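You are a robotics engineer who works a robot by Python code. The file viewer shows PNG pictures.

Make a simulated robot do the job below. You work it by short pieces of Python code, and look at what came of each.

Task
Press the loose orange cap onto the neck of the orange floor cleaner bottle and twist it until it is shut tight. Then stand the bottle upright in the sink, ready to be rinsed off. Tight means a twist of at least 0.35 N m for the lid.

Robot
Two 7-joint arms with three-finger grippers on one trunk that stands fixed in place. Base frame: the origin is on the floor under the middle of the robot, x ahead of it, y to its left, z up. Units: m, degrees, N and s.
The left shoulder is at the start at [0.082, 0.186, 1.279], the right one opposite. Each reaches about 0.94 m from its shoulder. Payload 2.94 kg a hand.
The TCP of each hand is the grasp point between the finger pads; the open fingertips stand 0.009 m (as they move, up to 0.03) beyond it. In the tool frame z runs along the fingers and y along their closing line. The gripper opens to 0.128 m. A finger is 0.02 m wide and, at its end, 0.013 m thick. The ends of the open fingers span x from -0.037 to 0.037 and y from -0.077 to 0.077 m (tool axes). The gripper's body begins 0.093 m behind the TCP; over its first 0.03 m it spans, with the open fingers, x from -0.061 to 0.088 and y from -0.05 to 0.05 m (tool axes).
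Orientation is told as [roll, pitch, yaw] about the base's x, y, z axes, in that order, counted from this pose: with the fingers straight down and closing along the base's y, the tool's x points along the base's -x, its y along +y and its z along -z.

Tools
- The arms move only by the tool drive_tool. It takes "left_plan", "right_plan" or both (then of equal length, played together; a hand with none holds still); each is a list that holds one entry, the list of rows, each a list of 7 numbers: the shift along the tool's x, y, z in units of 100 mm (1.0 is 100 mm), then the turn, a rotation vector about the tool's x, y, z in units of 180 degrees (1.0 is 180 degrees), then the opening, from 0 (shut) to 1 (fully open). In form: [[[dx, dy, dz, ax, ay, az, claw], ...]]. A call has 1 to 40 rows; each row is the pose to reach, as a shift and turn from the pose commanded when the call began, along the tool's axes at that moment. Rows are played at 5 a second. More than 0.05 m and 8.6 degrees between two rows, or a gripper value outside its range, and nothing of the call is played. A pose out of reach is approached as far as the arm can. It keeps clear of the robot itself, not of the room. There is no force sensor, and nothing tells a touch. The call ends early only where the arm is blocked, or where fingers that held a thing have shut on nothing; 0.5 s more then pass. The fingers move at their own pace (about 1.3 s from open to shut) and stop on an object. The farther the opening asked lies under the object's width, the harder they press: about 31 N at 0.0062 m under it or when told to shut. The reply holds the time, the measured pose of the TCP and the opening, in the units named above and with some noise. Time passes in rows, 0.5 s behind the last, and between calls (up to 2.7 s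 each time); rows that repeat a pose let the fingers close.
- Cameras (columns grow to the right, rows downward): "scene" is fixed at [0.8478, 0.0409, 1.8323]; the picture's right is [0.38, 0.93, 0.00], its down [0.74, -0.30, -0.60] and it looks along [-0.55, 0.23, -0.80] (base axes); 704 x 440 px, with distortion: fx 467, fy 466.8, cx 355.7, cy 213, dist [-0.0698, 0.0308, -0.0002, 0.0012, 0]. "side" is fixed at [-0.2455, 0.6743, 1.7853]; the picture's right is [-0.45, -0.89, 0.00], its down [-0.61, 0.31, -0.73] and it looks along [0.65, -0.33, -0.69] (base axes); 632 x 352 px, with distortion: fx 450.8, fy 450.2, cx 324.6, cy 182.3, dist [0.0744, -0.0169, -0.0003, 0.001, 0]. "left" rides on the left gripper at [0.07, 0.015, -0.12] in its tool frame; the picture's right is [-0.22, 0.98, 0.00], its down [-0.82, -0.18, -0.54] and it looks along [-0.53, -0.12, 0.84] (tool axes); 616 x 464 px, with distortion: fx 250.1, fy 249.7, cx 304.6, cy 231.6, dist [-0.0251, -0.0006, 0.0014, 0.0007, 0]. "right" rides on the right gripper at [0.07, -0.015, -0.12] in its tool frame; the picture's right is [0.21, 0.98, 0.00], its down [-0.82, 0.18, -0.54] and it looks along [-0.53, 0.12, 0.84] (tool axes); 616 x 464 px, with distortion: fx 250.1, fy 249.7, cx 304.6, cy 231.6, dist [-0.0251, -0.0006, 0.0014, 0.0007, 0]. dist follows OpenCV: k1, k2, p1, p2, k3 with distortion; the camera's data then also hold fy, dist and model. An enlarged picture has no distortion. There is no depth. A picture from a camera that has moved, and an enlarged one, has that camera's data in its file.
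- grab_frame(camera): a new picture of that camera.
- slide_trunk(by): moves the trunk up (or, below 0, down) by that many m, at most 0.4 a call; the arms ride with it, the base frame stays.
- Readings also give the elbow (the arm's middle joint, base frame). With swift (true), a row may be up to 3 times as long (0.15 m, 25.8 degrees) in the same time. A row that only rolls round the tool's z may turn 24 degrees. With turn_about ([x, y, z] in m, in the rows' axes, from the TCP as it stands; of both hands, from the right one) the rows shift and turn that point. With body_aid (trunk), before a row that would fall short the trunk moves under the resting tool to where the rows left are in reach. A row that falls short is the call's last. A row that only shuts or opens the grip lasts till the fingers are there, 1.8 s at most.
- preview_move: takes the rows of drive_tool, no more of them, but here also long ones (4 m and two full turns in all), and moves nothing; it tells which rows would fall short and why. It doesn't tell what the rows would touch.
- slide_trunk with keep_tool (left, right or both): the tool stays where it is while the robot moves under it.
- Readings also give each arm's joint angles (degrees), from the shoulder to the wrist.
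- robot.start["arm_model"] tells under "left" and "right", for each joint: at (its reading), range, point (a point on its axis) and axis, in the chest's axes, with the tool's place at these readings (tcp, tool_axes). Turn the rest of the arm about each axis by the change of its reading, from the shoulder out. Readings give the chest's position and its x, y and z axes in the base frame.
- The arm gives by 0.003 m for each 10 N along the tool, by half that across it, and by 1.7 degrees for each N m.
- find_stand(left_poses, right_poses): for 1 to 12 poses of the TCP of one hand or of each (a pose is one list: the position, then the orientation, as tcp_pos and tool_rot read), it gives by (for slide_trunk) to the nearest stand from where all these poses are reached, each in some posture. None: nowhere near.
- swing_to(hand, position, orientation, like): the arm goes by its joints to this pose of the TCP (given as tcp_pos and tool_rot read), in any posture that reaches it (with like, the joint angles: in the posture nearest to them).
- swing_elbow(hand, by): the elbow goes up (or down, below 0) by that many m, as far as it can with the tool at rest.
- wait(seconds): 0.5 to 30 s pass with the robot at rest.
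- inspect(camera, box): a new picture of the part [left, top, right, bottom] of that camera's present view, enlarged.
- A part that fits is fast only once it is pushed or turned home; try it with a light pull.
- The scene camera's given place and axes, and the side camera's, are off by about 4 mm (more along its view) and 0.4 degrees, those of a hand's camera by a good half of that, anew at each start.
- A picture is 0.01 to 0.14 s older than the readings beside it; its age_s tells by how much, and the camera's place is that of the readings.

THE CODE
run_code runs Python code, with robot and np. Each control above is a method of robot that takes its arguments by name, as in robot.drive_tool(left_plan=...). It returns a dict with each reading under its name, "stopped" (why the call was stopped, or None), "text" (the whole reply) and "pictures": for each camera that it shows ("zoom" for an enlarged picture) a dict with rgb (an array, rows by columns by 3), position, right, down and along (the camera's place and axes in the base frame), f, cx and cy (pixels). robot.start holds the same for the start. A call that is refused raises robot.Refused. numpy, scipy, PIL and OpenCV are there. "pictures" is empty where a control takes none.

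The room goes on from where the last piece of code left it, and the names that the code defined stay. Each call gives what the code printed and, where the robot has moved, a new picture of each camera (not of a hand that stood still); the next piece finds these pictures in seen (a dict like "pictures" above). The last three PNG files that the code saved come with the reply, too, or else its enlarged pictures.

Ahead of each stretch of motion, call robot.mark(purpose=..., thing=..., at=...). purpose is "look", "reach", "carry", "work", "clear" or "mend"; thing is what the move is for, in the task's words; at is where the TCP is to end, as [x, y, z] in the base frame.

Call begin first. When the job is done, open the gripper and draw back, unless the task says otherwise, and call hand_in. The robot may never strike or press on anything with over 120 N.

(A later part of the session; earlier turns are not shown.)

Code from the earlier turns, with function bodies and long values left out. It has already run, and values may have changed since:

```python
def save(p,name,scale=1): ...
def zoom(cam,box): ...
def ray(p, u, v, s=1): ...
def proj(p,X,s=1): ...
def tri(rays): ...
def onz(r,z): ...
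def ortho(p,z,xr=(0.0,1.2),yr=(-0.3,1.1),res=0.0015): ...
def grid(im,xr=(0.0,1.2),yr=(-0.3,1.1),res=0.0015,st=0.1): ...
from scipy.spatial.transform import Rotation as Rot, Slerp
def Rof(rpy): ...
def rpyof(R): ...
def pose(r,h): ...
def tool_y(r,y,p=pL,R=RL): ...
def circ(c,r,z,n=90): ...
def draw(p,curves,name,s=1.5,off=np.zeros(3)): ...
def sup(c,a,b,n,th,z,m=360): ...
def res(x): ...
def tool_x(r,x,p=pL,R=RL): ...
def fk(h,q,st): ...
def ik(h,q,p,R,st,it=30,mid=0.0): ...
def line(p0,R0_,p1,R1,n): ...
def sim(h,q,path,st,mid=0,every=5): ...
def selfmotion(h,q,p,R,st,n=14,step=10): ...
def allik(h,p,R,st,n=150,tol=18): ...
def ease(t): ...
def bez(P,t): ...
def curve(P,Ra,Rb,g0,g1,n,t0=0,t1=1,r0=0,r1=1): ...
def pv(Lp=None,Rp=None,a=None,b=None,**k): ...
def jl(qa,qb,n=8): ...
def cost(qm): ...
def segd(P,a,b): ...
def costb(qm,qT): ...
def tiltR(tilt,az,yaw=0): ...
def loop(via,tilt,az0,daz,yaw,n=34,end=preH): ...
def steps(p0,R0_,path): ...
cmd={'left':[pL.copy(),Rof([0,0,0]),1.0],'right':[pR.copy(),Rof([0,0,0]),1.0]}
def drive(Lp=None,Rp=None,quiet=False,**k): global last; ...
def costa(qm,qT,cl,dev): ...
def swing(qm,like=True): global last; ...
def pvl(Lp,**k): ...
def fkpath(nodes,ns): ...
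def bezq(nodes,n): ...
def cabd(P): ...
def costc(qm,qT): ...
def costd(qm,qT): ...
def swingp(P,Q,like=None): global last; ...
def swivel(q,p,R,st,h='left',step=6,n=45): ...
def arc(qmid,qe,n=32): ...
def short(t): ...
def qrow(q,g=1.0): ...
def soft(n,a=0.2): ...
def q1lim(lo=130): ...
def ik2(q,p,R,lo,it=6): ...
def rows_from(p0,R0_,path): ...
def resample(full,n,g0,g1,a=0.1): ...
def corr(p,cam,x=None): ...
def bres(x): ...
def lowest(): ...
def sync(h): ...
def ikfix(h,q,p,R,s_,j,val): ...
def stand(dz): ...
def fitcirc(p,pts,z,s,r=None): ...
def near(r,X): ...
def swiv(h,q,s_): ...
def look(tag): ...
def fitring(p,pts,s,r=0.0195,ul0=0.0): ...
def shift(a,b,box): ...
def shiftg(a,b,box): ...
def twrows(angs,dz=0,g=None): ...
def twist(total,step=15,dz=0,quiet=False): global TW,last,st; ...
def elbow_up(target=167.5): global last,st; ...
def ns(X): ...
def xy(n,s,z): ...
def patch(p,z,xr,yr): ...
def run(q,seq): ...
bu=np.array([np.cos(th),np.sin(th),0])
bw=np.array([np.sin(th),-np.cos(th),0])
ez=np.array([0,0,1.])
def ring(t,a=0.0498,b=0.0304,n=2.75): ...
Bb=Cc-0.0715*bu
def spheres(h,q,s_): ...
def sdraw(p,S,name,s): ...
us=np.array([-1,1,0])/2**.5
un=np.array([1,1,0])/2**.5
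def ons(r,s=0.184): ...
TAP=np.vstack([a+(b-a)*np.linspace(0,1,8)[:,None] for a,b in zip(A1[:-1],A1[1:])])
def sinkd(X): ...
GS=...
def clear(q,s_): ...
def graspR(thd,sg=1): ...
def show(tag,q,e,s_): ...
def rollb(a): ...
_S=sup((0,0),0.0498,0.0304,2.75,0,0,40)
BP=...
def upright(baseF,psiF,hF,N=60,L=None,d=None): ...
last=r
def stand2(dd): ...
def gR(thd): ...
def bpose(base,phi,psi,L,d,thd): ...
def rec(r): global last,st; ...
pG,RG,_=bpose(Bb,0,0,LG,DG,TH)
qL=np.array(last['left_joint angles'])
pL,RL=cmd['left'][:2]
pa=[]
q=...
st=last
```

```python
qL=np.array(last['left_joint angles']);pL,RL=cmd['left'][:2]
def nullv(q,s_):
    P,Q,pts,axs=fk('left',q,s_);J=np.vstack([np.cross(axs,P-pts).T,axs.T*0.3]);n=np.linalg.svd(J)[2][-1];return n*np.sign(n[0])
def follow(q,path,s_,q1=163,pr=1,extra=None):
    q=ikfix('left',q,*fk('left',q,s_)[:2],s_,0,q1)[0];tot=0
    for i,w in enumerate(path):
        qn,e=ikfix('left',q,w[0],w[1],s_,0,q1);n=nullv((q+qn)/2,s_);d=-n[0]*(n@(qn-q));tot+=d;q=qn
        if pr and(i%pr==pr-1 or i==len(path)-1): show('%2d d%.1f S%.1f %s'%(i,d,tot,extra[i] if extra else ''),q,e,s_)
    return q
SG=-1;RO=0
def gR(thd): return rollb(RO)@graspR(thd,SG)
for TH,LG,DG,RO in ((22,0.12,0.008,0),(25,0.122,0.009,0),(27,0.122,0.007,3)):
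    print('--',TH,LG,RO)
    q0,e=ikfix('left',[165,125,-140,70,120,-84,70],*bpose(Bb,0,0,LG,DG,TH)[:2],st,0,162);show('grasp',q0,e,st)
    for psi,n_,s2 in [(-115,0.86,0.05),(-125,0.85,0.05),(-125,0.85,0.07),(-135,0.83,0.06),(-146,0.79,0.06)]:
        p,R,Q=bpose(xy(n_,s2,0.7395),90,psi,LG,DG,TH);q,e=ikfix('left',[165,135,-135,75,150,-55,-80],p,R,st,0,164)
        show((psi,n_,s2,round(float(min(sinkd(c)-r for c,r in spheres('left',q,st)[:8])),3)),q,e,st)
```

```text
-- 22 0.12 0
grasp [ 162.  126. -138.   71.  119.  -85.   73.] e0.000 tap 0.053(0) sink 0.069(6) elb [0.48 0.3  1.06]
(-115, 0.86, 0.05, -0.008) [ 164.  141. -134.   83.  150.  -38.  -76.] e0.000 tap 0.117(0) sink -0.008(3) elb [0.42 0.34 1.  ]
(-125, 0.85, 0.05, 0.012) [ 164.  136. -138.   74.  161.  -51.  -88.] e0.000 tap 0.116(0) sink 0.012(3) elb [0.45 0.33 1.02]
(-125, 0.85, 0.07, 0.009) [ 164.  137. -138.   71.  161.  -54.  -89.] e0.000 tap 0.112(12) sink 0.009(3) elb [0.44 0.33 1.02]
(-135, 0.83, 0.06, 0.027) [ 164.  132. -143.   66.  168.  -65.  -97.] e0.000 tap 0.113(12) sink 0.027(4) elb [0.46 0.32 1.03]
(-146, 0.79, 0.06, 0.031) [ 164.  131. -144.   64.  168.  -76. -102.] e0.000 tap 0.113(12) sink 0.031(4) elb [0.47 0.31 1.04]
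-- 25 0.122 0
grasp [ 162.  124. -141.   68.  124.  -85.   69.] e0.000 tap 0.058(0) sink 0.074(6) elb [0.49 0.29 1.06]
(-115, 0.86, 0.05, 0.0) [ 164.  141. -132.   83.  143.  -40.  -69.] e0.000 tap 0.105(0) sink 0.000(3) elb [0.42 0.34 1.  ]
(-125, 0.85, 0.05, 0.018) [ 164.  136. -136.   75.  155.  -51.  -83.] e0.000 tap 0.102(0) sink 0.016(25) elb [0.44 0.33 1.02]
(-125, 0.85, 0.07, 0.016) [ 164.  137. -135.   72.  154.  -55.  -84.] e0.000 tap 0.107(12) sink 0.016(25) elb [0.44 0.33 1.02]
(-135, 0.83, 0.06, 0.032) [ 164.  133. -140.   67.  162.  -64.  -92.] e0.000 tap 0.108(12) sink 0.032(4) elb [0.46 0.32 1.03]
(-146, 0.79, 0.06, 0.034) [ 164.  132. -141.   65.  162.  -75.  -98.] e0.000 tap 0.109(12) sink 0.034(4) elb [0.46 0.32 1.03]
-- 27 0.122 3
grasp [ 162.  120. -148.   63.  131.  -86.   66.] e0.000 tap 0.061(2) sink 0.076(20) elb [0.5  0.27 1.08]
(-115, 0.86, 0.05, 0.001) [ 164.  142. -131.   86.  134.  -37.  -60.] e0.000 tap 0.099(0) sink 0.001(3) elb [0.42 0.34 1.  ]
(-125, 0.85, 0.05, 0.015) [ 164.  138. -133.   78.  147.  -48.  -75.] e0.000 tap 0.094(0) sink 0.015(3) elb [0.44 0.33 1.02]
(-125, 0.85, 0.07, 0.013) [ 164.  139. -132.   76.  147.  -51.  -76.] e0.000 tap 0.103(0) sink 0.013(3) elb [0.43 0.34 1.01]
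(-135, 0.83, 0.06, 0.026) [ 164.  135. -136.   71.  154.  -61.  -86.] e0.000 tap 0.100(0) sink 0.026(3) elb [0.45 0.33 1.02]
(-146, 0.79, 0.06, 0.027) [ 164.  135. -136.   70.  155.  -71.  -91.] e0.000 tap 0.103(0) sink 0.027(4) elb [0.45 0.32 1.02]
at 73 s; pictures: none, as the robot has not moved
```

```python
SG=-1;TH,LG,DG,RO=26,0.124,0.0085,1
pG,RG,_=bpose(Bb,0,0,LG,DG,TH)
def upright2(baseF,psiF,hF,via,N=20,h1=0.008):
    pF,RF,QF=bpose(baseF,90,psiF,LG,DG,TH);W1=pF-0.238*RF[:,2];W0=pG-0.238*RG[:,2]
    ax_=np.cross(RG[:,2],RF[:,2]);sw=ax_/np.linalg.norm(ax_)*np.arccos(RG[:,2]@RF[:,2])
    tw=Rot.from_matrix((Rot.from_rotvec(sw).as_matrix()@RG).T@RF).as_rotvec()
    out=[];bb_=[]
    for u in np.linspace(0,1,N+1):
        R=Rot.from_rotvec(sw*u).as_matrix()@RG@Rot.from_rotvec(tw*u).as_matrix();Q=R@RG.T
        W=bez([W0,*via,W1],u);p=Q@(pG-Bb);w=p-0.238*R[:,2]
        h=0.0004+h1*min(1,u/0.12)+(hF-h1-0.0004)*u
        b=np.array([W[0]-w[0],W[1]-w[1],0.7395+h-(BP@Q.T)[:,2].min()])
        out.append((b+p,R,0.0));bb_.append((b,Q))
    return out,bb_,np.degrees(np.linalg.norm(sw)),np.degrees(tw)
def binfo(bb_): return ['%s w%.3f up%.0f'%(np.round(ns(b),3)[:2],min(sinkd(x) for x in b+BP@Q.T),np.degrees(np.arcsin(min(1,(Q@bu)[2])))) for b,Q in bb_]
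qG,e=ikfix('left',[165,125,-140,70,120,-84,70],pG,RG,st,0,163)
full,bb_,a_,b_=upright2(xy(0.835,0.06,0.7395),-132,0.015,[xy(0.76,0.26,1)],14);print(a_,b_)
follow(qG,full,st,163,1,binfo(bb_))
print('way in')
for sg in(-1,1):
    SG=sg
    p1=Bb+bu*0.07+ez*0.08-bw*0.008;R1=rollb(-8)@graspR(2,sg)
    q1_,e=ikfix('left',[163,137,-115,104,88,-89,-80+(180 if sg<0 else 0)],p1,R1,st,0,163)
    pa=[fk('left',qL+(q1_-qL)*u,st)[:2] for u in np.linspace(0,1,9)[1:]]
    follow(qL,pa,st)
SG=-1
```

```text
50.07414064296745 [  0.      -0.     142.9843]
 0 d0.0 S0.0 [0.687 0.038] w0.043 up0 [ 163.  123. -144.   65.  126.  -86.   68.] e0.000 tap 0.062(0) sink 0.078(6) elb [0.49 0.28 1.07]
 1 d1.1 S1.1 [0.674 0.04 ] w0.041 up-1 [ 163.  126. -140.   67.  125.  -85.   59.] e0.000 tap 0.058(0) sink 0.069(6) elb [0.49 0.29 1.06]
 2 d1.5 S2.7 [0.664 0.044] w0.041 up-0 [ 163.  128. -137.   69.  125.  -84.   50.] e0.000 tap 0.058(0) sink 0.061(6) elb [0.48 0.3  1.05]
 3 d1.7 S4.4 [0.657 0.049] w0.043 up2 [ 163.  130. -135.   71.  125.  -83.   41.] e0.000 tap 0.057(0) sink 0.055(6) elb [0.47 0.31 1.05]
 4 d1.8 S6.2 [0.654 0.054] w0.047 up6 [ 163.  132. -132.   72.  126.  -82.   31.] e0.000 tap 0.055(0) sink 0.050(6) elb [0.46 0.31 1.04]
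 5 d2.0 S8.1 [0.654 0.059] w0.049 up11 [ 163.  133. -130.   73.  127.  -81.   22.] e0.000 tap 0.052(0) sink 0.046(6) elb [0.46 0.32 1.04]
 6 d2.2 S10.3 [0.659 0.064] w0.045 up17 [ 163.  134. -128.   74.  128.  -80.   13.] e0.000 tap 0.049(0) sink 0.042(6) elb [0.45 0.32 1.03]
 7 d2.4 S12.8 [0.668 0.067] w0.044 up24 [ 163.  135. -126.   75.  129.  -79.    3.] e0.000 tap 0.047(0) sink 0.040(6) elb [0.45 0.33 1.03]
 8 d2.7 S15.5 [0.681 0.069] w0.046 up32 [ 163.  136. -125.   75.  131.  -77.   -7.] e0.000 tap 0.047(0) sink 0.038(6) elb [0.45 0.33 1.03]
 9 d3.1 S18.5 [0.699 0.07 ] w0.053 up41 [ 163.  136. -124.   75.  133.  -75.  -18.] e0.000 tap 0.048(0) sink 0.037(6) elb [0.44 0.33 1.03]
10 d3.4 S22.0 [0.72 0.07] w0.066 up50 [ 163.  137. -124.   75.  135.  -73.  -29.] e0.000 tap 0.051(0) sink 0.036(6) elb [0.44 0.33 1.03]
11 d3.9 S25.9 [0.745 0.068] w0.066 up60 [ 163.  137. -125.   75.  138.  -70.  -41.] e0.000 tap 0.056(0) sink 0.035(6) elb [0.44 0.33 1.03]
12 d4.5 S30.4 [0.773 0.066] w0.064 up70 [ 163.  137. -126.   74.  142.  -67.  -54.] e0.000 tap 0.064(0) sink 0.034(6) elb [0.44 0.33 1.03]
13 d5.3 S35.8 [0.803 0.063] w0.062 up80 [ 163.  136. -129.   73.  147.  -64.  -68.] e0.000 tap 0.076(0) sink 0.034(6) elb [0.44 0.33 1.03]
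14 d6.4 S42.2 [0.835 0.06 ] w0.050 up90 [ 163.  135. -133.   71.  154.  -61.  -84.] e0.000 tap 0.091(0) sink 0.030(25) elb [0.45 0.33 1.03]
way in
 0 d-3.5 S-3.5  [ 163.  129.  -86.  104.  106. -106.  -93.] e0.000 tap 0.083(11) sink 0.087(6) elb [0.47 0.31 1.07]
 1 d-3.3 S-6.7  [ 163.  130.  -90.  104.  103. -104.  -66.] e0.000 tap 0.062(11) sink 0.080(6) elb [0.46 0.31 1.07]
 2 d-3.0 S-9.8  [ 163.  132.  -95.  104.  101. -102.  -38.] e0.000 tap 0.077(11) sink 0.072(6) elb [0.46 0.32 1.06]
 3 d-2.8 S-12.5  [ 163.  133.  -99.  104.   98. -100.  -11.] e0.000 tap 0.086(1) sink 0.065(6) elb [0.46 0.32 1.05]
 4 d-2.4 S-15.0  [ 163.  134. -103.  104.   96.  -98.   17.] e0.000 tap 0.071(18) sink 0.055(26) elb [0.45 0.32 1.05]
 5 d-2.1 S-17.1  [ 163.  135. -108.  104.   94.  -96.   45.] e0.000 tap 0.063(1) sink 0.043(26) elb [0.45 0.33 1.04]
 6 d-1.7 S-18.8  [ 163.  137. -112.  104.   91.  -94.   72.] e0.000 tap 0.058(1) sink 0.043(6) elb [0.44 0.33 1.03]
 7 d-1.2 S-20.0  [ 163.  138. -116.  104.   89.  -92.  100.] e0.000 tap 0.058(1) sink 0.036(6) elb [0.44 0.33 1.03]
 0 d-2.1 S-2.1  [ 163.  129.  -86.  104.  106. -106. -116.] e0.000 tap 0.101(15) sink 0.087(6) elb [0.47 0.31 1.07]
 1 d-2.0 S-4.1  [ 163.  130.  -90.  104.  103. -104. -111.] e0.000 tap 0.084(11) sink 0.080(6) elb [0.46 0.31 1.07]
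 2 d-1.9 S-6.0  [ 163.  132.  -95.  104.  101. -102. -106.] e0.000 tap 0.066(11) sink 0.072(6) elb [0.46 0.32 1.06]
 3 d-1.8 S-7.8  [ 163.  133.  -99.  104.   98. -100. -101.] e0.000 tap 0.050(11) sink 0.065(6) elb [0.46 0.32 1.05]
 4 d-1.7 S-9.6  [ 163.  134. -103.  104.   96.  -98.  -96.] e0.000 tap 0.044(11) sink 0.054(25) elb [0.45 0.32 1.05]
 5 d-1.6 S-11.2  [ 163.  135. -108.  104.   93.  -96.  -90.] e0.000 tap 0.056(11) sink 0.045(25) elb [0.45 0.33 1.04]
 6 d-1.4 S-12.6  [ 163.  137. -112.  104.   91.  -94.  -85.] e0.000 tap 0.058(1) sink 0.043(6) elb [0.44 0.33 1.03]
 7 d-1.3 S-13.9  [ 163.  138. -116.  104.   89.  -92.  -80.] e0.000 tap 0.058(1) sink 0.036(6) elb [0.44 0.33 1.03]
at 73 s; pictures: none, as the robot has not moved
```

```python
for psi,n_,s2 in [(-155,0.74,0.06),(-165,0.70,0.06),(-165,0.70,0.08),(-172,0.68,0.06),(-172,0.68,0.08),(-180,0.67,0.09),(-180,0.67,0.11)]:
    p,R,Q=bpose(xy(n_,s2,0.7395),90,psi,LG,DG,TH)
    for q1 in(162,167):
        q,e=ikfix('left',[165,135,-135,75,150,-85,-100],p,R,st,0,q1)
        show((psi,n_,s2,round(float(min(sinkd(c)-r for c,r in spheres('left',q,st)[:8])),3)),q,e,st)
    print('    wrist',np.round(ns(p-0.238*R[:,2]),3))
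p,R,Q=bpose(xy(0.69,0.07,0.7395),90,-168,LG,DG,TH);qF,e=ikfix('left',[165,135,-135,75,150,-85,-100],p,R,st,0,163)
Rw=Rot.from_rotvec(ez*np.radians(14)).as_matrix()@R
follow(qF,curve([p,p+ez*0.1,p+ez*0.2-un*0.025],R,Rw,1,1,10),st)
```

```text
(-155, 0.74, 0.06, 0.023) [ 162.  136. -134.   72.  155.  -81.  -96.] e0.000 tap 0.107(0) sink 0.023(3) elb [0.44 0.33 1.03]
(-155, 0.74, 0.06, 0.014) [ 167.  138. -134.   72.  150.  -82.  -93.] e0.000 tap 0.107(0) sink 0.014(4) elb [0.44 0.33 1.01]
    wrist [0.772 0.28  0.968]
(-165, 0.7, 0.06, 0.022) [ 162.  136. -134.   74.  154.  -88. -100.] e0.000 tap 0.103(0) sink 0.022(3) elb [0.44 0.33 1.02]
(-165, 0.7, 0.06, 0.014) [ 167.  139. -134.   74.  149.  -90.  -97.] e0.000 tap 0.103(0) sink 0.014(4) elb [0.44 0.33 1.01]
    wrist [0.77  0.271 0.968]
(-165, 0.7, 0.08, 0.02) [ 162.  137. -134.   71.  153.  -91. -101.] e0.000 tap 0.114(0) sink 0.020(3) elb [0.44 0.33 1.02]
(-165, 0.7, 0.08, 0.011) [ 167.  139. -133.   71.  148.  -93.  -98.] e0.000 tap 0.114(0) sink 0.011(3) elb [0.44 0.33 1.01]
    wrist [0.77  0.291 0.968]
(-172, 0.68, 0.06, 0.027) [ 162.  135. -136.   74.  154.  -93. -103.] e0.000 tap 0.097(0) sink 0.027(3) elb [0.45 0.33 1.03]
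(-172, 0.68, 0.06, 0.019) [ 167.  137. -136.   73.  150.  -94. -101.] e0.000 tap 0.097(0) sink 0.019(4) elb [0.45 0.33 1.01]
    wrist [0.775 0.261 0.968]
(-172, 0.68, 0.08, 0.025) [ 162.  135. -135.   71.  153.  -96. -104.] e0.000 tap 0.107(0) sink 0.025(3) elb [0.45 0.33 1.03]
(-172, 0.68, 0.08, 0.016) [ 167.  138. -135.   71.  149.  -97. -102.] e0.000 tap 0.107(0) sink 0.016(4) elb [0.44 0.33 1.01]
    wrist [0.775 0.281 0.968]
(-180, 0.67, 0.09, 0.041) [ 162.  131. -140.   67.  155. -102. -112.] e0.000 tap 0.101(0) sink 0.024(26) elb [0.46 0.31 1.04]
(-180, 0.67, 0.09, 0.032) [ 167.  133. -140.   66.  151. -104. -109.] e0.000 tap 0.101(0) sink 0.024(26) elb [0.46 0.32 1.03]
    wrist [0.792 0.276 0.968]
(-180, 0.67, 0.11, 0.04) [ 162.  131. -140.   64.  154. -105. -113.] e0.000 tap 0.113(0) sink 0.024(26) elb [0.46 0.32 1.04]
(-180, 0.67, 0.11, 0.03) [ 167.  133. -139.   64.  150. -107. -110.] e0.000 tap 0.113(0) sink 0.024(26) elb [0.46 0.32 1.03]
    wrist [0.792 0.296 0.968]
 0 d-0.7 S-0.7  [ 163.  137. -133.   73.  152.  -92. -100.] e0.000 tap 0.102(0) sink 0.021(3) elb [0.44 0.33 1.02]
 1 d-1.7 S-2.4  [ 163.  139. -129.   75.  150.  -92.  -96.] e0.000 tap 0.092(0) sink 0.025(3) elb [0.43 0.34 1.02]
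 2 d-2.2 S-4.6  [ 163.  140. -124.   77.  148.  -93.  -91.] e0.000 tap 0.080(0) sink 0.022(6) elb [0.43 0.34 1.01]
 3 d-2.2 S-6.8  [ 163.  142. -119.   79.  146.  -93.  -85.] e0.000 tap 0.064(18) sink 0.019(6) elb [0.42 0.34 1.01]
 4 d-2.1 S-8.9  [ 163.  143. -113.   82.  145.  -93.  -79.] e0.000 tap 0.047(18) sink 0.017(6) elb [0.41 0.35 1.01]
 5 d-1.8 S-10.6  [ 163.  144. -108.   84.  144.  -93.  -73.] e0.000 tap 0.040(18) sink 0.017(6) elb [0.41 0.35 1.01]
 6 d-1.5 S-12.1  [ 163.  145. -103.   86.  143.  -93.  -68.] e0.000 tap 0.045(18) sink 0.018(6) elb [0.41 0.35 1.01]
 7 d-1.1 S-13.2  [163. 145. -99.  87. 142. -93. -64.] e0.000 tap 0.051(18) sink 0.020(6) elb [0.4  0.35 1.01]
 8 d-0.7 S-13.9  [163. 145. -97.  88. 142. -93. -61.] e0.000 tap 0.056(18) sink 0.021(6) elb [0.4  0.35 1.01]
 9 d-0.3 S-14.2  [163. 145. -96.  88. 142. -93. -60.] e0.000 tap 0.059(18) sink 0.022(6) elb [0.4  0.35 1.01]
at 73 s; pictures: none, as the robot has not moved
```

```python
from scipy.interpolate import CubicSpline
from scipy.optimize import least_squares
import time
SG=1;TH,LG,DG,RO=27,0.122,0.0055,-6
pG,RG,_=bpose(Bb,0,0,LG,DG,TH)
def sinkv(X):
    n_,s_,z=X@un,X@us,X[:,2];k=np.clip((0.913-z)/0.1735,0,1)
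    n0,n1,s0,s1=0.577+0.012*k,0.946-0.012*k,-0.046+0.015*k,0.415-0.02*k;rc=0.045
    qx=abs(n_-(n0+n1)/2)-((n1-n0)/2-rc);qy=abs(s_-(s0+s1)/2)-((s1-s0)/2-rc)
    din=-(np.hypot(np.maximum(qx,0),np.maximum(qy,0))+np.minimum(np.maximum(qx,qy),0)-rc)
    return np.where(z>=0.914,np.hypot(np.maximum(din,0),z-0.914),np.where(din>0,din,np.maximum(din,z-0.914)))
GC=np.array([c for c,r in GS]);GRr=np.array([r for c,r in GS])
BP2=np.vstack([bu*t+_S[::3,:1]*bw+_S[::3,1:2]*ez for t in(0,0.05,0.1,0.15)]+[BP[-8:]])
def state(q,s_,bt):
    P,R,pts,axs=fk('left',q,s_);w=P-0.238*R[:,2];f=axs[4]*np.sign(axs[4]@(pts[3]-w))
    C=np.vstack([w+axs[5]*0.015,w-axs[5]*0.015,w+f*0.11,w+f*0.15,w+f*0.19,w+f*0.25,pts[3]+axs[3]*0.02,pts[3]-axs[3]*0.02,P-0.19*R[:,2],P+GC@R.T]);r=np.r_[0.045,0.045,0.068,0.072,0.062,0.05,0.058,0.058,0.042,GRr]
    tp=(np.linalg.norm(C[:,None]-TAP[None,:30],axis=2).min(1)-r-0.012).min();sk=(sinkv(C)-r).min()
    J=np.vstack([np.cross(axs,P-pts).T,axs.T*0.3]);n=np.linalg.svd(J)[2][-1];n*=np.sign(n[0])
    if bt is None: return n,tp,sk,1,1,P,R
    X=P+bt@R.T
    return n,min(tp,np.linalg.norm(X[:,None]-TAP[None,:30:2],axis=2).min()-0.012),sk,sinkv(X).min(),X[:,2].min()-0.7395,P,R
BT=(Bb+BP2-pG)@RG
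qG,e=ikfix('left',[165,125,-140,70,120,-84,-110],pG,RG,st,0,163);show('G',qG,e,st)
pF,RF,QF=bpose(xy(0.835,0.305,0.7545),90,16,LG,DG,TH);qF,e=ikfix('left',[165,128,-137,92,34,-97,-72],pF,RF,st,0,163);show('F',qF,e,st)
U=np.linspace(0,1,19)
def qpath(x,qa,qb,U=U):
    K=np.linspace(0,1,len(x)//6+2);Q=qa+(qb-qa)*K[:,None];Q[1:-1,1:]+=x.reshape(-1,6);return CubicSpline(K,Q,bc_type='natural')(U)
def res(x,pr=False):
    Q=qpath(x,qG,qF);S=[state(q,st,BT) for q in Q];N_=np.array([s[0] for s in S]);Nm=(N_[1:]+N_[:-1])/2;dq=np.diff(Q,axis=0);d=-Nm[:,0]*(Nm*dq).sum(1)
    A=np.array([s[1:5] for s in S]);m=lambda v:np.maximum(v,0)
    if pr:
        for i in range(len(U)):print(i,np.round(Q[i]),'d%.1f'%(d[i-1] if i else 0),np.round(A[i],3),np.round(ns(S[i][5]-0.238*S[i][6][:,2]),3),round(np.degrees(np.arcsin(min(1,(S[i][6]@RG.T@bu)[2])))))
        print(d.sum(),m(-d).sum())
    return np.r_[m(-d).sum(),m(-d),dq.ravel()*0.25,np.diff(dq,axis=0).ravel()*0.4,1500*m(0.03-A[:,0]),1500*m(0.033-A[:,1]),1500*m(0.028-A[:,2]),2000*m(np.minimum(0.01,U*0.1)-A[:,3]),3*m(Q[:,1]-138),3*m(-139-Q[:,2]),3*m(-105-Q[:,5])]
t=time.time();o=least_squares(res,np.zeros(18),diff_step=None,x_scale=5,max_nfev=60);print(time.time()-t,o.cost);res(o.x,True);
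```

```text
G [ 163.  129. -138.   70.  123.  -83. -113.] e0.000 tap 0.072(0) sink 0.054(4) elb [0.47 0.31 1.05]
F [ 163.  127. -138.   93.   32.  -99.  -71.] e0.000 tap 0.080(11) sink 0.032(24) elb [0.48 0.3  1.05]
4.502521514892578 84.2500687646689
0 [ 163.  129. -138.   70.  123.  -83. -113.] d0.0 [0.072 0.054 0.044 0.001] [0.797 0.241 0.987] 0
1 [ 163.  126. -137.   72.  120.  -86. -117.] d-0.5 [0.048 0.067 0.033 0.005] [0.802 0.204 1.004] 3
2 [ 163.  124. -136.   75.  117.  -88. -119.] d-0.4 [0.037 0.061 0.028 0.01 ] [0.804 0.168 1.02 ] 6
3 [ 163.  121. -136.   77.  114.  -90. -121.] d-0.5 [0.034 0.048 0.027 0.013] [0.804 0.134 1.034] 9
4 [ 163.  118. -135.   79.  110.  -92. -120.] d-0.5 [0.03  0.04  0.03  0.015] [0.803 0.104 1.048] 13
5 [ 163.  116. -135.   79.  105.  -93. -117.] d-0.4 [0.029 0.034 0.032 0.014] [0.803 0.077 1.06 ] 17
6 [ 163.  113. -134.   80.  100.  -94. -111.] d-0.3 [0.032 0.033 0.034 0.012] [0.803 0.056 1.071] 24
7 [ 163.  111. -134.   80.   95.  -94. -104.] d-0.1 [0.038 0.037 0.04  0.01 ] [0.802 0.039 1.079] 31
8 [ 163.  110. -134.   80.   89.  -95.  -97.] d0.0 [0.044 0.046 0.043 0.01 ] [0.801 0.027 1.084] 39
9 [ 163.  110. -133.   81.   82.  -96.  -92.] d0.1 [0.049 0.045 0.05  0.012] [0.796 0.02  1.086] 46
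10 [ 163.  111. -133.   84.   76.  -97.  -90.] d0.2 [0.054 0.039 0.061 0.014] [0.788 0.018 1.082] 52
11 [ 163.  113. -132.   86.   69.  -99.  -90.] d-0.0 [0.058 0.037 0.06  0.015] [0.778 0.021 1.075] 57
12 [ 163.  116. -132.   90.   62. -100.  -90.] d-0.4 [0.063 0.039 0.061 0.016] [0.767 0.028 1.066] 61
13 [ 163.  118. -132.   92.   56. -102.  -90.] d-0.9 [0.068 0.04  0.062 0.016] [0.756 0.037 1.056] 64
14 [ 163.  121. -132.   94.   50. -102.  -89.] d-1.2 [0.069 0.04  0.063 0.015] [0.749 0.048 1.044] 68
15 [ 163.  123. -133.   95.   45. -102.  -86.] d-1.2 [0.065 0.038 0.062 0.014] [0.746 0.061 1.03 ] 73
16 [ 163.  125. -135.   94.   40. -102.  -82.] d-1.1 [0.065 0.035 0.061 0.014] [0.745 0.075 1.016] 78
17 [ 163.  126. -136.   94.   36. -101.  -77.] d-0.8 [0.07  0.032 0.061 0.014] [0.745 0.091 1.   ] 84
18 [ 163.  127. -138.   93.   32.  -99.  -71.] d-0.6 [0.08  0.032 0.051 0.015] [0.746 0.107 0.985] 90
-8.605011381077048 8.955891021107819
at 73 s; pictures: none, as the robot has not moved
```

```python
U=np.linspace(0,1,25)
def res2(x,pr=False):
    Q=qpath(x,qG,qF,U);S=[state(q,st,BT) for q in Q];N_=np.array([s[0] for s in S]);Nm=(N_[1:]+N_[:-1])/2;dq=np.diff(Q,axis=0);d=-Nm[:,0]*(Nm*dq).sum(1)
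    A=np.array([s[1:5] for s in S]);m=lambda v:np.maximum(v,0)
    if pr:
        for i in range(len(U)):print(i,np.round(Q[i]),'d%.2f'%(d[i-1] if i else 0),np.round(A[i],3),np.round(ns(S[i][5]-0.238*S[i][6][:,2]),3),round(np.degrees(np.arcsin(min(1,(S[i][6]@RG.T@bu)[2])))))
        print(d.sum(),m(-d).sum())
    w=np.ones(len(d));w[4:20]=25
    return np.r_[m(-d).sum()*0.5,w*m(-d),dq.ravel()*0.28,np.diff(dq,axis=0).ravel()*0.7,1500*m(0.028-A[:,0]),1500*m(0.03-A[:,1]),1500*m(0.026-A[:,2]),2000*m(np.minimum(0.01,U*0.12)-A[:,3]),3*m(Q[:,1]-138),3*m(-139-Q[:,2]),3*m(-104-Q[:,5]),3*m(125-Q[20,1])]
K=np.linspace(0,1,7);x0=(qpath(o.x,qG,qF,K)-(qG+(qF-qG)*K[:,None]))[1:-1,1:].ravel()
o2=least_squares(res2,x0,x_scale=5,max_nfev=120);print(o2.cost);res2(o2.x,True);
```

```text
44.28535632362964
0 [ 163.  129. -138.   70.  123.  -83. -113.] d0.00 [0.072 0.054 0.044 0.001] [0.797 0.241 0.987] 0
1 [ 163.  126. -137.   72.  119.  -86. -115.] d-0.86 [0.045 0.07  0.032 0.005] [0.804 0.198 1.006] 3
2 [ 163.  122. -137.   75.  116.  -89. -116.] d-0.66 [0.038 0.06  0.026 0.01 ] [0.807 0.157 1.023] 7
3 [ 163.  119. -137.   77.  113.  -92. -117.] d-0.41 [0.031 0.047 0.026 0.014] [0.807 0.122 1.037] 9
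4 [ 163.  117. -136.   78.  111.  -93. -117.] d-0.19 [0.028 0.038 0.026 0.017] [0.806 0.096 1.047] 12
5 [ 163.  115. -136.   79.  108.  -94. -116.] d-0.05 [0.028 0.032 0.027 0.017] [0.805 0.08  1.055] 15
6 [ 163.  114. -135.   79.  106.  -93. -114.] d0.01 [0.028 0.03  0.026 0.015] [0.805 0.07  1.062] 18
7 [ 163.  114. -135.   79.  104.  -93. -112.] d0.02 [0.029 0.03  0.026 0.013] [0.806 0.064 1.067] 21
8 [ 163.  113. -135.   79.  101.  -92. -108.] d-0.00 [0.03  0.031 0.027 0.011] [0.806 0.055 1.073] 25
9 [ 163.  111. -134.   79.   97.  -92. -105.] d-0.02 [0.035 0.03  0.029 0.01 ] [0.805 0.042 1.079] 30
10 [ 163.  110. -134.   80.   93.  -93. -102.] d-0.01 [0.044 0.03  0.036 0.01 ] [0.802 0.026 1.084] 35
11 [ 163.  108. -134.   81.   87.  -94.  -99.] d0.00 [0.054 0.033 0.036 0.012] [0.798 0.01  1.086] 40
12 [ 163.  108. -135.   82.   81.  -96.  -98.] d0.01 [0.061 0.041 0.045 0.015] [ 0.792 -0.002  1.085] 46
13 [ 163.  107. -135.   84.   75.  -98.  -97.] d0.00 [0.066 0.04  0.059 0.02 ] [ 0.787 -0.008  1.08 ] 51
14 [ 163.  108. -136.   85.   67. -101.  -96.] d-0.00 [0.068 0.035 0.054 0.026] [ 0.781 -0.008  1.072] 56
15 [ 163.  110. -136.   87.   61. -103.  -96.] d-0.02 [0.07  0.032 0.051 0.033] [ 0.775 -0.002  1.063] 59
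16 [ 163.  112. -136.   89.   55. -104.  -95.] d0.01 [0.069 0.03  0.05  0.037] [0.769 0.01  1.055] 62
17 [ 163.  115. -135.   91.   50. -104.  -94.] d0.14 [0.061 0.03  0.051 0.037] [0.763 0.026 1.049] 65
18 [ 163.  119. -133.   92.   47. -104.  -91.] d0.20 [0.058 0.03  0.053 0.033] [0.758 0.044 1.045] 69
19 [ 163.  122. -132.   93.   44. -103.  -88.] d0.16 [0.055 0.031 0.056 0.028] [0.752 0.063 1.04 ] 73
20 [ 163.  125. -132.   94.   42. -101.  -85.] d-0.02 [0.054 0.032 0.058 0.023] [0.749 0.079 1.034] 77
21 [ 163.  127. -132.   94.   39. -101.  -82.] d-0.31 [0.059 0.033 0.06  0.019] [0.746 0.09  1.024] 80
22 [ 163.  127. -134.   94.   37. -100.  -78.] d-0.50 [0.065 0.032 0.061 0.017] [0.746 0.098 1.012] 83
23 [ 163.  128. -136.   93.   34. -100.  -75.] d-0.58 [0.073 0.032 0.059 0.015] [0.746 0.102 0.999] 86
24 [ 163.  127. -138.   93.   32.  -99.  -71.] d-0.58 [0.08  0.032 0.051 0.015] [0.746 0.107 0.985] 90
-3.6462061805998482 4.192797566663456
at 73 s; pictures: none, as the robot has not moved
```

```python
P,Q,pts,_=fk('left',qL,st);q_,e=ikfix('left',qL,P,Q,st,0,169);dz=fk('left',q_,st)[2][3][2]-pts[3][2];print(np.round(q_,1),dz)
robot.mark(purpose='mend',thing='orange floor cleaner bottle',at=np.round(pG,3).tolist())
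rec(robot.swing_elbow(hand='left',by=round(float(dz),3)))
```

```text
[ 169.   127.8  -85.7  104.3  106.5 -110.  -120.5] -0.008510712847930257
clock: 73.8
left_tcp_pos: [0.4498, 0.4852, 1.0966]
left_tool_rot: [21.9, 10.6, -134.7]
left_opening: 0.1281
left_joint angles: [164.5, 127.8, -82.4, 104.1, 107.6, -108.8, -120.9]
left_elbow: [0.1169, 0.5471, 1.0772]
right_tcp_pos: [0.6348, -0.1502, 0.8956]
right_tool_rot: [0.1, -65.3, 17.0]
right_opening: 0.1085
right_joint angles: [63.8, 80.8, -23.5, 139.2, -152.1, 61.5, -115.8]
right_elbow: [0.2865, -0.5184, 0.9495]
trunk travel left (down, up): [-0.231, 0.316]
chest position: [0.0878, 0.0003, 1.0315]
chest axes: [[0.788, 0.0, -0.6156], [0.0, 1.0, 0.0], [0.6156, 0.0, 0.788]] None
at 74 s; pictures: scene, side
```

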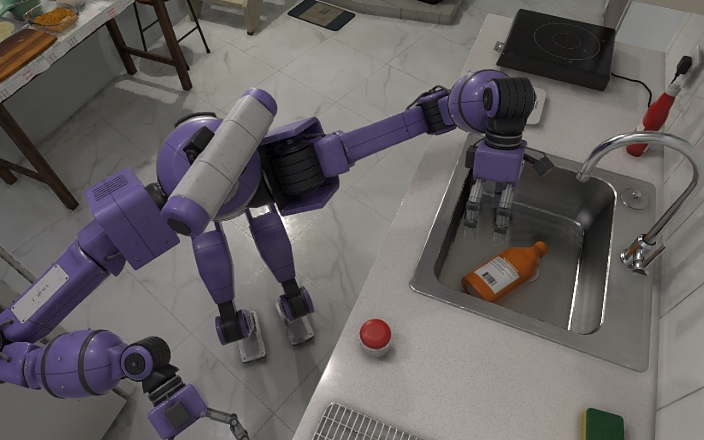

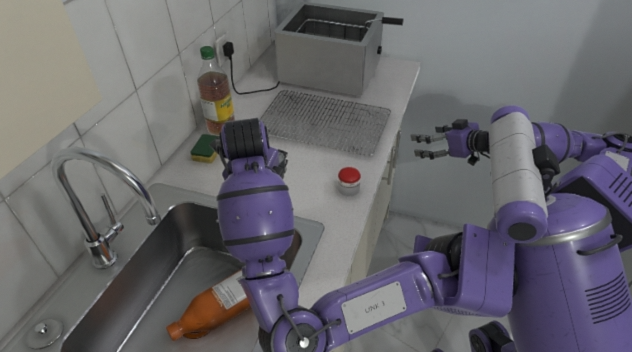

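```python
qL=np.array(last['left_joint angles']);pL,RL=cmd['left'][:2]
qA,e=ikfix('left',qL,pL,RL,st,0,163)
pP=pG-RG[:,2]*0.05;qP,e=ikfix('left',qG,pP,RG,st,0,163);show('P',qP,e,st)
def brad(t): return np.interp(t,[0,0.155,0.18,0.21,0.225,0.25],[1,1,0.8,0.35,0.4,0.4]),np.interp(t,[0,0.155,0.18,0.21,0.225,0.25],[1,1,0.85,0.55,0.65,0.65])
BS=np.vstack([Bb+bu*t+brad(t)[0]*_S[:,:1]*bw+brad(t)[1]*_S[:,1:2]*ez for t in np.linspace(0,0.25,26)])
U3=np.linspace(0,1,17)
def res3(x,pr=False):
    Q=qpath(x,qA,qP,U3);S=[state(q,st,None) for q in Q];N_=np.array([s[0] for s in S]);Nm=(N_[1:]+N_[:-1])/2;dq=np.diff(Q,axis=0);d=-Nm[:,0]*(Nm*dq).sum(1)
    A=np.array([s[1:3] for s in S]);m=lambda v:np.maximum(v,0)
    B=np.array([np.linalg.norm((s[5]+GC[-3:]@s[6].T)[:,None]-BS[None],axis=2).min()-0.012 for s in S])
    if pr:
        for i in range(len(U3)):print(i,np.round(Q[i]),'d%.2f'%(d[i-1] if i else 0),np.round(A[i],3),round(B[i],3),'W',np.round(ns(S[i][5]-0.238*S[i][6][:,2]),3),'T',np.round(ns(S[i][5]),3))
        print(d.sum(),m(-d).sum())
    return np.r_[m(-d).sum()*1.5,m(-d),dq.ravel()*0.28,np.diff(dq,axis=0).ravel()*0.7,1500*m(0.042-A[:,0]),1500*m(0.036-A[:,1]),1500*m(np.minimum(0.04,0.018+(1-U3)*0.15)-B),3*m(Q[:,1]-136),3*m(-137-Q[:,2]),3*m(-106-Q[1:,5])]
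o3=least_squares(res3,np.zeros(12),x_scale=5,max_nfev=80);print(o3.cost);res3(o3.x,True);
follow(qP,[(pG,RG)],st);
```

```text
P [ 163.  129. -130.   66.  119.  -92. -113.] e0.000 tap 0.043(0) sink 0.057(6) elb [0.47 0.31 1.05]
279.32655057663
0 [ 163.  128.  -82.  104.  108. -108. -121.] d0.00 [0.117 0.093] 0.258 W [0.621 0.112 1.311] T [0.662 0.023 1.094]
1 [ 163.  130.  -84.  106.  108. -107. -121.] d-0.53 [0.118 0.084] 0.24 W [0.619 0.112 1.294] T [0.655 0.025 1.075]
2 [ 163.  132.  -86.  108.  109. -106. -120.] d-0.50 [0.118 0.076] 0.223 W [0.619 0.114 1.276] T [0.648 0.027 1.056]
3 [ 163.  134.  -88.  109.  110. -105. -120.] d-0.50 [0.115 0.067] 0.206 W [0.622 0.118 1.259] T [0.643 0.031 1.039]
4 [ 163.  135.  -90.  109.  111. -105. -120.] d-0.52 [0.11 0.06] 0.191 W [0.631 0.126 1.242] T [0.64  0.037 1.022]
5 [ 163.  137.  -93.  107.  113. -104. -120.] d-0.53 [0.092 0.053] 0.176 W [0.647 0.141 1.224] T [0.643 0.046 1.006]
6 [ 163.  138.  -96.  102.  115. -105. -120.] d-0.50 [0.064 0.047] 0.163 W [0.671 0.164 1.205] T [0.65  0.061 0.992]
7 [ 163.  138.  -99.   96.  118. -105. -120.] d-0.38 [0.039 0.042] 0.15 W [0.699 0.195 1.182] T [0.663 0.08  0.977]
8 [ 163.  139. -103.   88.  121. -105. -121.] d-0.16 [0.035 0.038] 0.137 W [0.726 0.231 1.155] T [0.677 0.102 0.961]
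9 [ 163.  139. -106.   81.  123. -106. -121.] d0.08 [0.04  0.036] 0.126 W [0.747 0.267 1.127] T [0.692 0.126 0.944]
10 [ 163.  138. -110.   74.  125. -106. -121.] d0.27 [0.058 0.035] 0.115 W [0.762 0.298 1.101] T [0.706 0.147 0.926]
11 [ 163.  138. -114.   68.  126. -105. -120.] d0.29 [0.064 0.036] 0.103 W [0.772 0.318 1.08 ] T [0.718 0.162 0.908]
12 [ 163.  136. -117.   65.  126. -103. -120.] d0.17 [0.071 0.038] 0.083 W [0.779 0.324 1.065] T [0.728 0.171 0.89 ]
13 [ 163.  135. -120.   64.  125. -101. -118.] d-0.00 [0.078 0.042] 0.064 W [0.787 0.318 1.054] T [0.738 0.173 0.872]
14 [ 163.  133. -124.   64.  124.  -98. -117.] d-0.17 [0.067 0.046] 0.047 W [0.794 0.304 1.046] T [0.747 0.17  0.854]
15 [ 163.  131. -127.   64.  122.  -95. -115.] d-0.30 [0.054 0.052] 0.033 W [0.801 0.284 1.038] T [0.756 0.166 0.837]
16 [ 163.  129. -130.   66.  119.  -92. -113.] d-0.40 [0.043 0.057] 0.024 W [0.806 0.263 1.031] T [0.764 0.161 0.82 ]
-3.687627006255833 4.49380158671876
 0 d2.1 S2.1  [ 163.  129. -137.   70.  122.  -83. -113.] e0.000 tap 0.072(0) sink 0.053(4) elb [0.47 0.31 1.04]
at 74 s; pictures: none, as the robot has not moved
```

```python
q_=np.array([163,133,-91,107,112,-103,-120.])
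full=[(pL,RL)]+[fk('left',qA+(q_-qA)*u,st)[:2] for u in (0.5,1)]
pa=[(p,R,1.0) for p,R in full[1:]];print(steps(pL,RL,pa));follow(qL,pa,st);print(pvl(pa))
r=drive(pa);st=last
```

```text
(np.float64(0.033521460362365425), np.float64(4.674669472826098))
 0 d-1.1 S-1.1  [ 163.  130.  -86.  105.  110. -106. -121.] e0.000 tap 0.110(19) sink 0.080(6) elb [0.46 0.31 1.07]
 1 d-0.9 S-2.1  [ 163.  133.  -91.  107.  112. -103. -120.] e0.000 tap 0.106(19) sink 0.067(6) elb [0.45 0.32 1.06]
every row is in reach
clock: 74.6
left_tcp_pos: [0.4413, 0.4773, 1.0279]
left_tool_rot: [23.5, 1.5, -133.5]
left_opening: 0.1281
left_joint angles: [163.5, 133.3, -91.0, 106.9, 111.9, -103.6, -120.0]
left_elbow: [0.0914, 0.5512, 1.0553]
right_tcp_pos: [0.6349, -0.15, 0.8956]
right_tool_rot: [0.1, -65.3, 17.0]
right_opening: 0.1085
right_joint angles: [63.8, 80.7, -23.6, 139.1, -152.2, 61.4, -115.8]
right_elbow: [0.2865, -0.5184, 0.9495]
left joints allow a turn about the tool's z of: [50.0, -20.0]
trunk travel left (down, up): [-0.231, 0.316]
chest position: [0.0879, 0.0003, 1.0319]
chest axes: [[0.7882, 0.0, -0.6154], [0.0, 1.0, 0.0], [0.6154, 0.0, 0.7882]]
left err mm [-1.6  2.2 -0.6] deg [-0.14  0.04  0.14] open 0.1281
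right err mm [ 0.7 -2.  -0.2] deg [ 0.02 -0.2  -0.19] open 0.1085
at 75 s; pictures: scene, left, side
```

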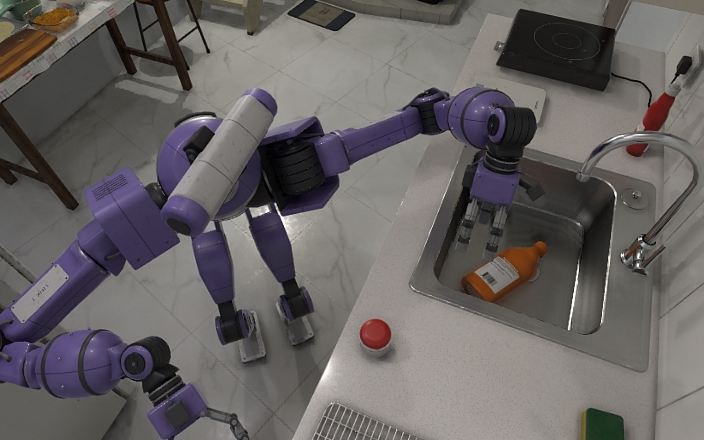

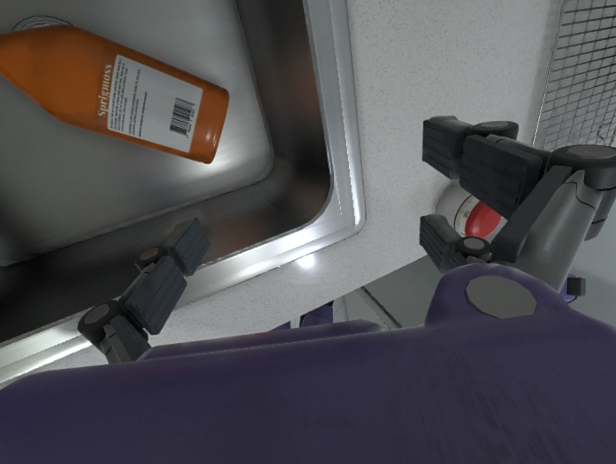

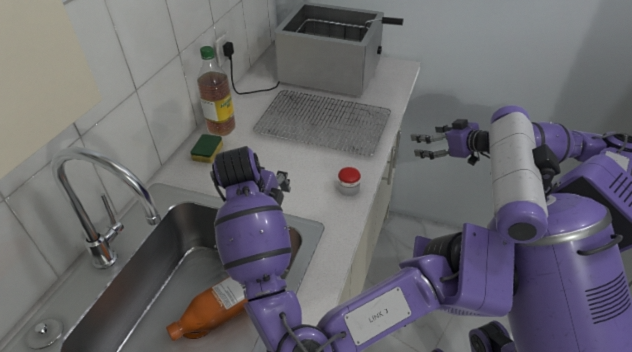

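```python
qL=np.array(last['left_joint angles']);pL,RL=cmd['left'][:2]
qA,e=ikfix('left',qL,pL,RL,st,0,163)
pP=pG-RG[:,2]*0.045;qP,e=ikfix('left',qG,pP,RG,st,0,163)
U3=np.linspace(0,1,13)
def res4(x):
    r=res3(x);r[0]*=0.5;Q=qpath(x,qA,qP,U3);return np.r_[r,5*np.maximum(Q[:,1]-135.5,0),5*np.maximum(-104-Q[:,5],0)]
o3=least_squares(res4,np.zeros(12),x_scale=5,max_nfev=80);print(o3.cost);res3(o3.x,True)
full=[fk('left',q,st)[:2] for q in qpath(o3.x,qA,qP,np.linspace(0,1,80))]
pa=resample(full,11,1,1,0.15);pa[-1]=(pP,RG,1.0);print(steps(pL,RL,pa));print(pvl(pa))
for q1 in (161,168): follow(qL,pa,st,q1)
```

```text
595.9265858001961
0 [ 163.  133.  -91.  107.  112. -103. -120.] d0.00 [0.106 0.067] 0.193 W [0.641 0.117 1.247] T [0.649 0.023 1.028]
1 [ 163.  133.  -91.  110.  113. -102. -119.] d0.09 [0.123 0.067] 0.189 W [0.63  0.106 1.243] T [0.635 0.013 1.023]
2 [ 163.  134.  -92.  112.  114. -102. -119.] d-0.03 [0.133 0.065] 0.185 W [0.623 0.099 1.237] T [0.624 0.007 1.018]
3 [ 163.  134.  -93.  112.  115. -102. -118.] d-0.25 [0.133 0.062] 0.179 W [0.626 0.1   1.23 ] T [0.621 0.008 1.011]
4 [ 163.  135.  -95.  109.  115. -102. -118.] d-0.56 [0.114 0.058] 0.171 W [0.642 0.114 1.221] T [0.63  0.017 1.004]
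5 [ 163.  136.  -97.  103.  116. -102. -117.] d-0.89 [0.074 0.052] 0.159 W [0.672 0.145 1.204] T [0.652 0.039 0.992]
6 [ 163.  137. -101.   95.  116. -102. -117.] d-1.04 [0.035 0.046] 0.142 W [0.707 0.188 1.179] T [0.68  0.071 0.973]
7 [ 163.  138. -105.   86.  117. -102. -116.] d-0.90 [0.028 0.04 ] 0.121 W [0.736 0.234 1.147] T [0.706 0.108 0.947]
8 [ 163.  138. -109.   78.  117. -101. -115.] d-0.49 [0.037 0.038] 0.1 W [0.757 0.27  1.113] T [0.725 0.139 0.918]
9 [ 163.  137. -114.   73.  118.  -99. -115.] d0.06 [0.045 0.038] 0.08 W [0.772 0.287 1.085] T [0.738 0.156 0.889]
10 [ 163.  135. -119.   69.  118.  -97. -114.] d0.45 [0.047 0.043] 0.059 W [0.784 0.286 1.062] T [0.748 0.162 0.863]
11 [ 163.  132. -125.   67.  119.  -94. -114.] d0.63 [0.045 0.049] 0.037 W [0.796 0.275 1.043] T [0.756 0.161 0.838]
12 [ 163.  129. -131.   66.  120.  -91. -113.] d0.62 [0.045 0.057] 0.021 W [0.805 0.26  1.026] T [0.763 0.159 0.816]
-2.3014526746693447 4.153062059619624
(np.float64(0.04227153781083405), np.float64(7.785106900707318))
every row is in reach
 0 d0.0 S0.0  [ 161.  133.  -90.  109.  113. -102. -120.] e0.000 tap 0.118(19) sink 0.070(6) elb [0.45 0.33 1.06]
 1 d-0.4 S-0.4  [ 161.  134.  -92.  111.  115. -101. -118.] e0.000 tap 0.129(19) sink 0.065(6) elb [0.45 0.33 1.05]
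 2 d-0.9 S-1.3  [ 161.  135.  -95.  106.  116. -101. -118.] e0.000 tap 0.092(1) sink 0.059(6) elb [0.44 0.33 1.05]
 3 d-0.8 S-2.1  [ 161.  136.  -98.  100.  117. -101. -117.] e0.000 tap 0.057(1) sink 0.054(6) elb [0.44 0.33 1.04]
 4 d-0.7 S-2.8  [ 161.  137. -100.   94.  117. -101. -117.] e0.000 tap 0.032(1) sink 0.050(6) elb [0.44 0.34 1.04]
 5 d-0.6 S-3.5  [ 161.  138. -103.   88.  118. -101. -117.] e0.000 tap 0.027(17) sink 0.046(6) elb [0.43 0.34 1.04]
 6 d-0.5 S-4.0  [ 161.  138. -107.   81.  118. -100. -116.] e0.000 tap 0.031(10) sink 0.043(6) elb [0.43 0.34 1.03]
 7 d-0.2 S-4.1  [ 161.  137. -112.   75.  119.  -99. -116.] e0.000 tap 0.042(0) sink 0.043(6) elb [0.44 0.33 1.03]
 8 d0.4 S-3.7  [ 161.  135. -119.   70.  120.  -96. -115.] e0.000 tap 0.047(0) sink 0.048(6) elb [0.45 0.33 1.04]
 9 d0.8 S-2.9  [ 161.  131. -127.   67.  121.  -92. -114.] e0.000 tap 0.044(0) sink 0.057(6) elb [0.47 0.31 1.05]
10 d0.3 S-2.7  [ 161.  129. -130.   66.  121.  -90. -114.] e0.000 tap 0.045(0) sink 0.061(6) elb [0.47 0.31 1.05]
 0 d0.0 S0.0  [ 168.  133.  -94.  109.  111. -105. -119.] e0.000 tap 0.118(19) sink 0.058(6) elb [0.46 0.32 1.05]
 1 d-0.4 S-0.4  [ 168.  134.  -97.  111.  113. -104. -117.] e0.000 tap 0.129(19) sink 0.051(6) elb [0.45 0.32 1.04]
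 2 d-0.9 S-1.3  [ 168.  136.  -99.  106.  114. -104. -116.] e0.000 tap 0.092(1) sink 0.045(6) elb [0.45 0.33 1.03]
 3 d-0.8 S-2.1  [ 168.  137. -101.  100.  114. -104. -116.] e0.000 tap 0.057(1) sink 0.039(6) elb [0.45 0.33 1.03]
 4 d-0.7 S-2.8  [ 168.  138. -103.   94.  114. -104. -115.] e0.000 tap 0.032(1) sink 0.034(6) elb [0.44 0.33 1.02]
 5 d-0.7 S-3.5  [ 168.  138. -105.   87.  114. -104. -115.] e0.000 tap 0.027(17) sink 0.029(6) elb [0.44 0.33 1.02]
 6 d-0.5 S-4.0  [ 168.  139. -108.   81.  114. -104. -115.] e0.000 tap 0.031(10) sink 0.026(6) elb [0.44 0.33 1.02]
 7 d-0.2 S-4.2  [ 168.  138. -113.   75.  114. -102. -114.] e0.000 tap 0.042(0) sink 0.025(6) elb [0.44 0.33 1.02]
 8 d0.6 S-3.6  [ 168.  136. -120.   69.  115.  -99. -113.] e0.000 tap 0.047(0) sink 0.030(6) elb [0.45 0.32 1.02]
 9 d1.3 S-2.3  [ 168.  132. -128.   67.  116.  -95. -112.] e0.000 tap 0.045(0) sink 0.040(6) elb [0.47 0.31 1.03]
10 d0.5 S-1.8  [ 168.  131. -132.   66.  116.  -93. -112.] e0.000 tap 0.045(0) sink 0.045(6) elb [0.47 0.31 1.04]
at 75 s; pictures: scene, side
```

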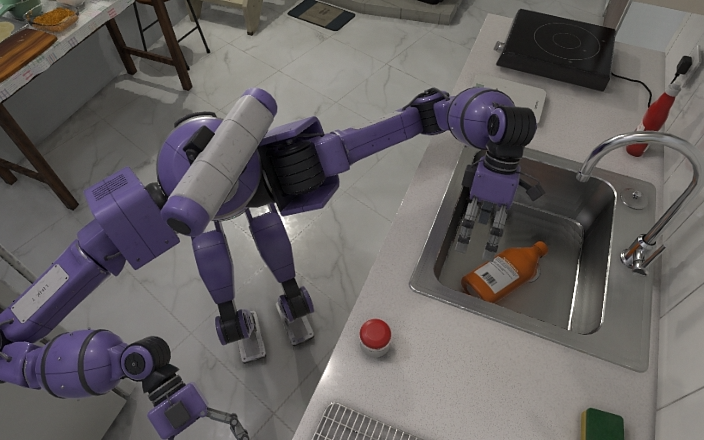

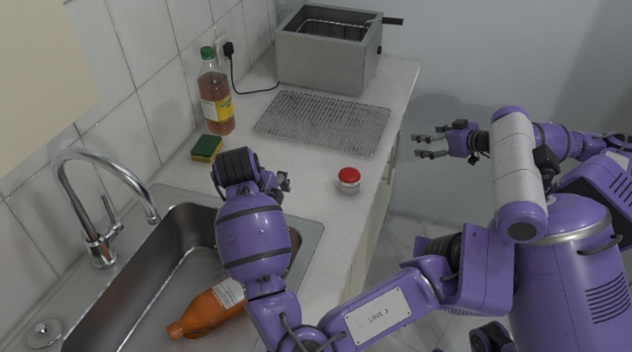

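```python
def res4(x):
    r=res3(x);r[0]*=0.7;Q=qpath(x,qA,qP,U3);tp=np.array([state(q,st,None)[1] for q in Q])
    return np.r_[r,3000*np.maximum(np.minimum(0.055,0.044+(1-U3)*0.03)-tp,0),4*np.maximum(Q[:,1]-137,0),np.diff(Q[:,3])*0.3]
qa_=np.array([[136,-107,108,108,-88,-112],[137,-121,95,110,-78,-108.]]);x0=(qa_-(qA+(qP-qA)*np.array([[1/3],[2/3]]))[:,1:]).ravel()
o3=least_squares(res4,x0,x_scale=5,max_nfev=80);print(o3.cost);res3(o3.x,True)
full=[fk('left',q,st)[:2] for q in qpath(o3.x,qA,qP,np.linspace(0,1,80))]
pa=resample(full,11,1,1,0.12);pa[-1]=(pP,RG,1.0);print(steps(pL,RL,pa));print(pvl(pa))
follow(qL,pa,st,165);
```

```text
1515.972469680059
0 [ 163.  133.  -91.  107.  112. -103. -120.] d0.00 [0.106 0.067] 0.193 W [0.641 0.117 1.247] T [0.649 0.023 1.028]
1 [ 163.  132.  -88.  106.  110. -105. -112.] d-0.26 [0.1   0.074] 0.214 W [0.636 0.121 1.268] T [0.658 0.029 1.05 ]
2 [ 163.  131.  -85.  105.  108. -106. -105.] d-0.20 [0.091 0.079] 0.23 W [0.632 0.124 1.284] T [0.664 0.034 1.066]
3 [ 163.  131.  -85.  104.  108. -107. -101.] d-0.30 [0.083 0.08 ] 0.234 W [0.633 0.128 1.287] T [0.667 0.039 1.069]
4 [ 163.  132.  -87.  104.  109. -106. -102.] d-0.51 [0.076 0.075] 0.221 W [0.641 0.131 1.274] T [0.666 0.042 1.055]
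5 [ 163.  134.  -92.  104.  111. -104. -107.] d-0.55 [0.074 0.063] 0.189 W [0.655 0.135 1.238] T [0.659 0.043 1.019]
6 [ 163.  137. -100.  104.  115. -102. -115.] d-0.20 [0.073 0.047] 0.145 W [0.672 0.141 1.187] T [0.646 0.043 0.971]
7 [ 163.  139. -108.  103.  119.  -99. -123.] d0.34 [0.055 0.03 ] 0.102 W [0.689 0.15  1.129] T [0.633 0.043 0.923]
8 [ 163.  141. -116.  100.  121.  -96. -129.] d0.56 [0.048 0.021] 0.071 W [0.705 0.164 1.076] T [0.631 0.048 0.882]
9 [ 163.  140. -121.   95.  123.  -94. -129.] d0.09 [0.053 0.023] 0.051 W [0.727 0.182 1.04 ] T [0.647 0.061 0.852]
10 [ 163.  137. -125.   86.  122.  -92. -126.] d-0.54 [0.047 0.031] 0.032 W [0.753 0.206 1.022] T [0.68  0.085 0.83 ]
11 [ 163.  134. -128.   77.  121.  -91. -120.] d-1.02 [0.043 0.042] 0.02 W [0.78  0.232 1.018] T [0.721 0.118 0.818]
12 [ 163.  129. -131.   66.  120.  -91. -113.] d-1.25 [0.045 0.057] 0.021 W [0.805 0.26  1.026] T [0.763 0.159 0.816]
-3.841358124923318 4.83421260572018
(np.float64(0.058255914274797746), np.float64(10.614451967561076))
every row is in reach
 0 d-0.2 S-0.2  [ 165.  132.  -91.  106.  110. -105. -116.] e0.000 tap 0.105(19) sink 0.067(6) elb [0.46 0.32 1.06]
 1 d-0.2 S-0.4  [ 165.  131.  -87.  105.  108. -107. -106.] e0.000 tap 0.092(11) sink 0.075(6) elb [0.46 0.32 1.06]
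 2 d-1.1 S-1.5  [ 165.  132.  -89.  104.  109. -107. -103.] e0.000 tap 0.074(11) sink 0.068(6) elb [0.46 0.32 1.06]
 3 d-0.6 S-2.1  [ 165.  136.  -98.  104.  113. -104. -112.] e0.000 tap 0.077(11) sink 0.049(6) elb [0.45 0.33 1.04]
 4 d0.2 S-1.9  [ 165.  139. -107.  104.  117. -100. -121.] e0.000 tap 0.058(1) sink 0.030(6) elb [0.43 0.34 1.02]
 5 d0.7 S-1.2  [ 165.  141. -117.   99.  121.  -97. -129.] e0.000 tap 0.049(1) sink 0.017(6) elb [0.43 0.34 1.01]
 6 d-0.1 S-1.3  [ 165.  139. -124.   91.  121.  -94. -128.] e0.000 tap 0.050(0) sink 0.020(6) elb [0.43 0.34 1.01]
 7 d-0.6 S-1.9  [ 165.  137. -127.   83.  121.  -93. -124.] e0.000 tap 0.045(0) sink 0.028(6) elb [0.44 0.33 1.02]
 8 d-0.7 S-2.7  [ 165.  134. -129.   76.  120.  -92. -119.] e0.000 tap 0.043(0) sink 0.038(6) elb [0.46 0.32 1.03]
 9 d-0.8 S-3.4  [ 165.  131. -130.   69.  119.  -92. -115.] e0.000 tap 0.044(0) sink 0.048(6) elb [0.47 0.31 1.04]
10 d-0.3 S-3.7  [ 165.  130. -131.   66.  118.  -92. -113.] e0.000 tap 0.045(0) sink 0.052(6) elb [0.47 0.31 1.04]
at 75 s; pictures: scene, side
```

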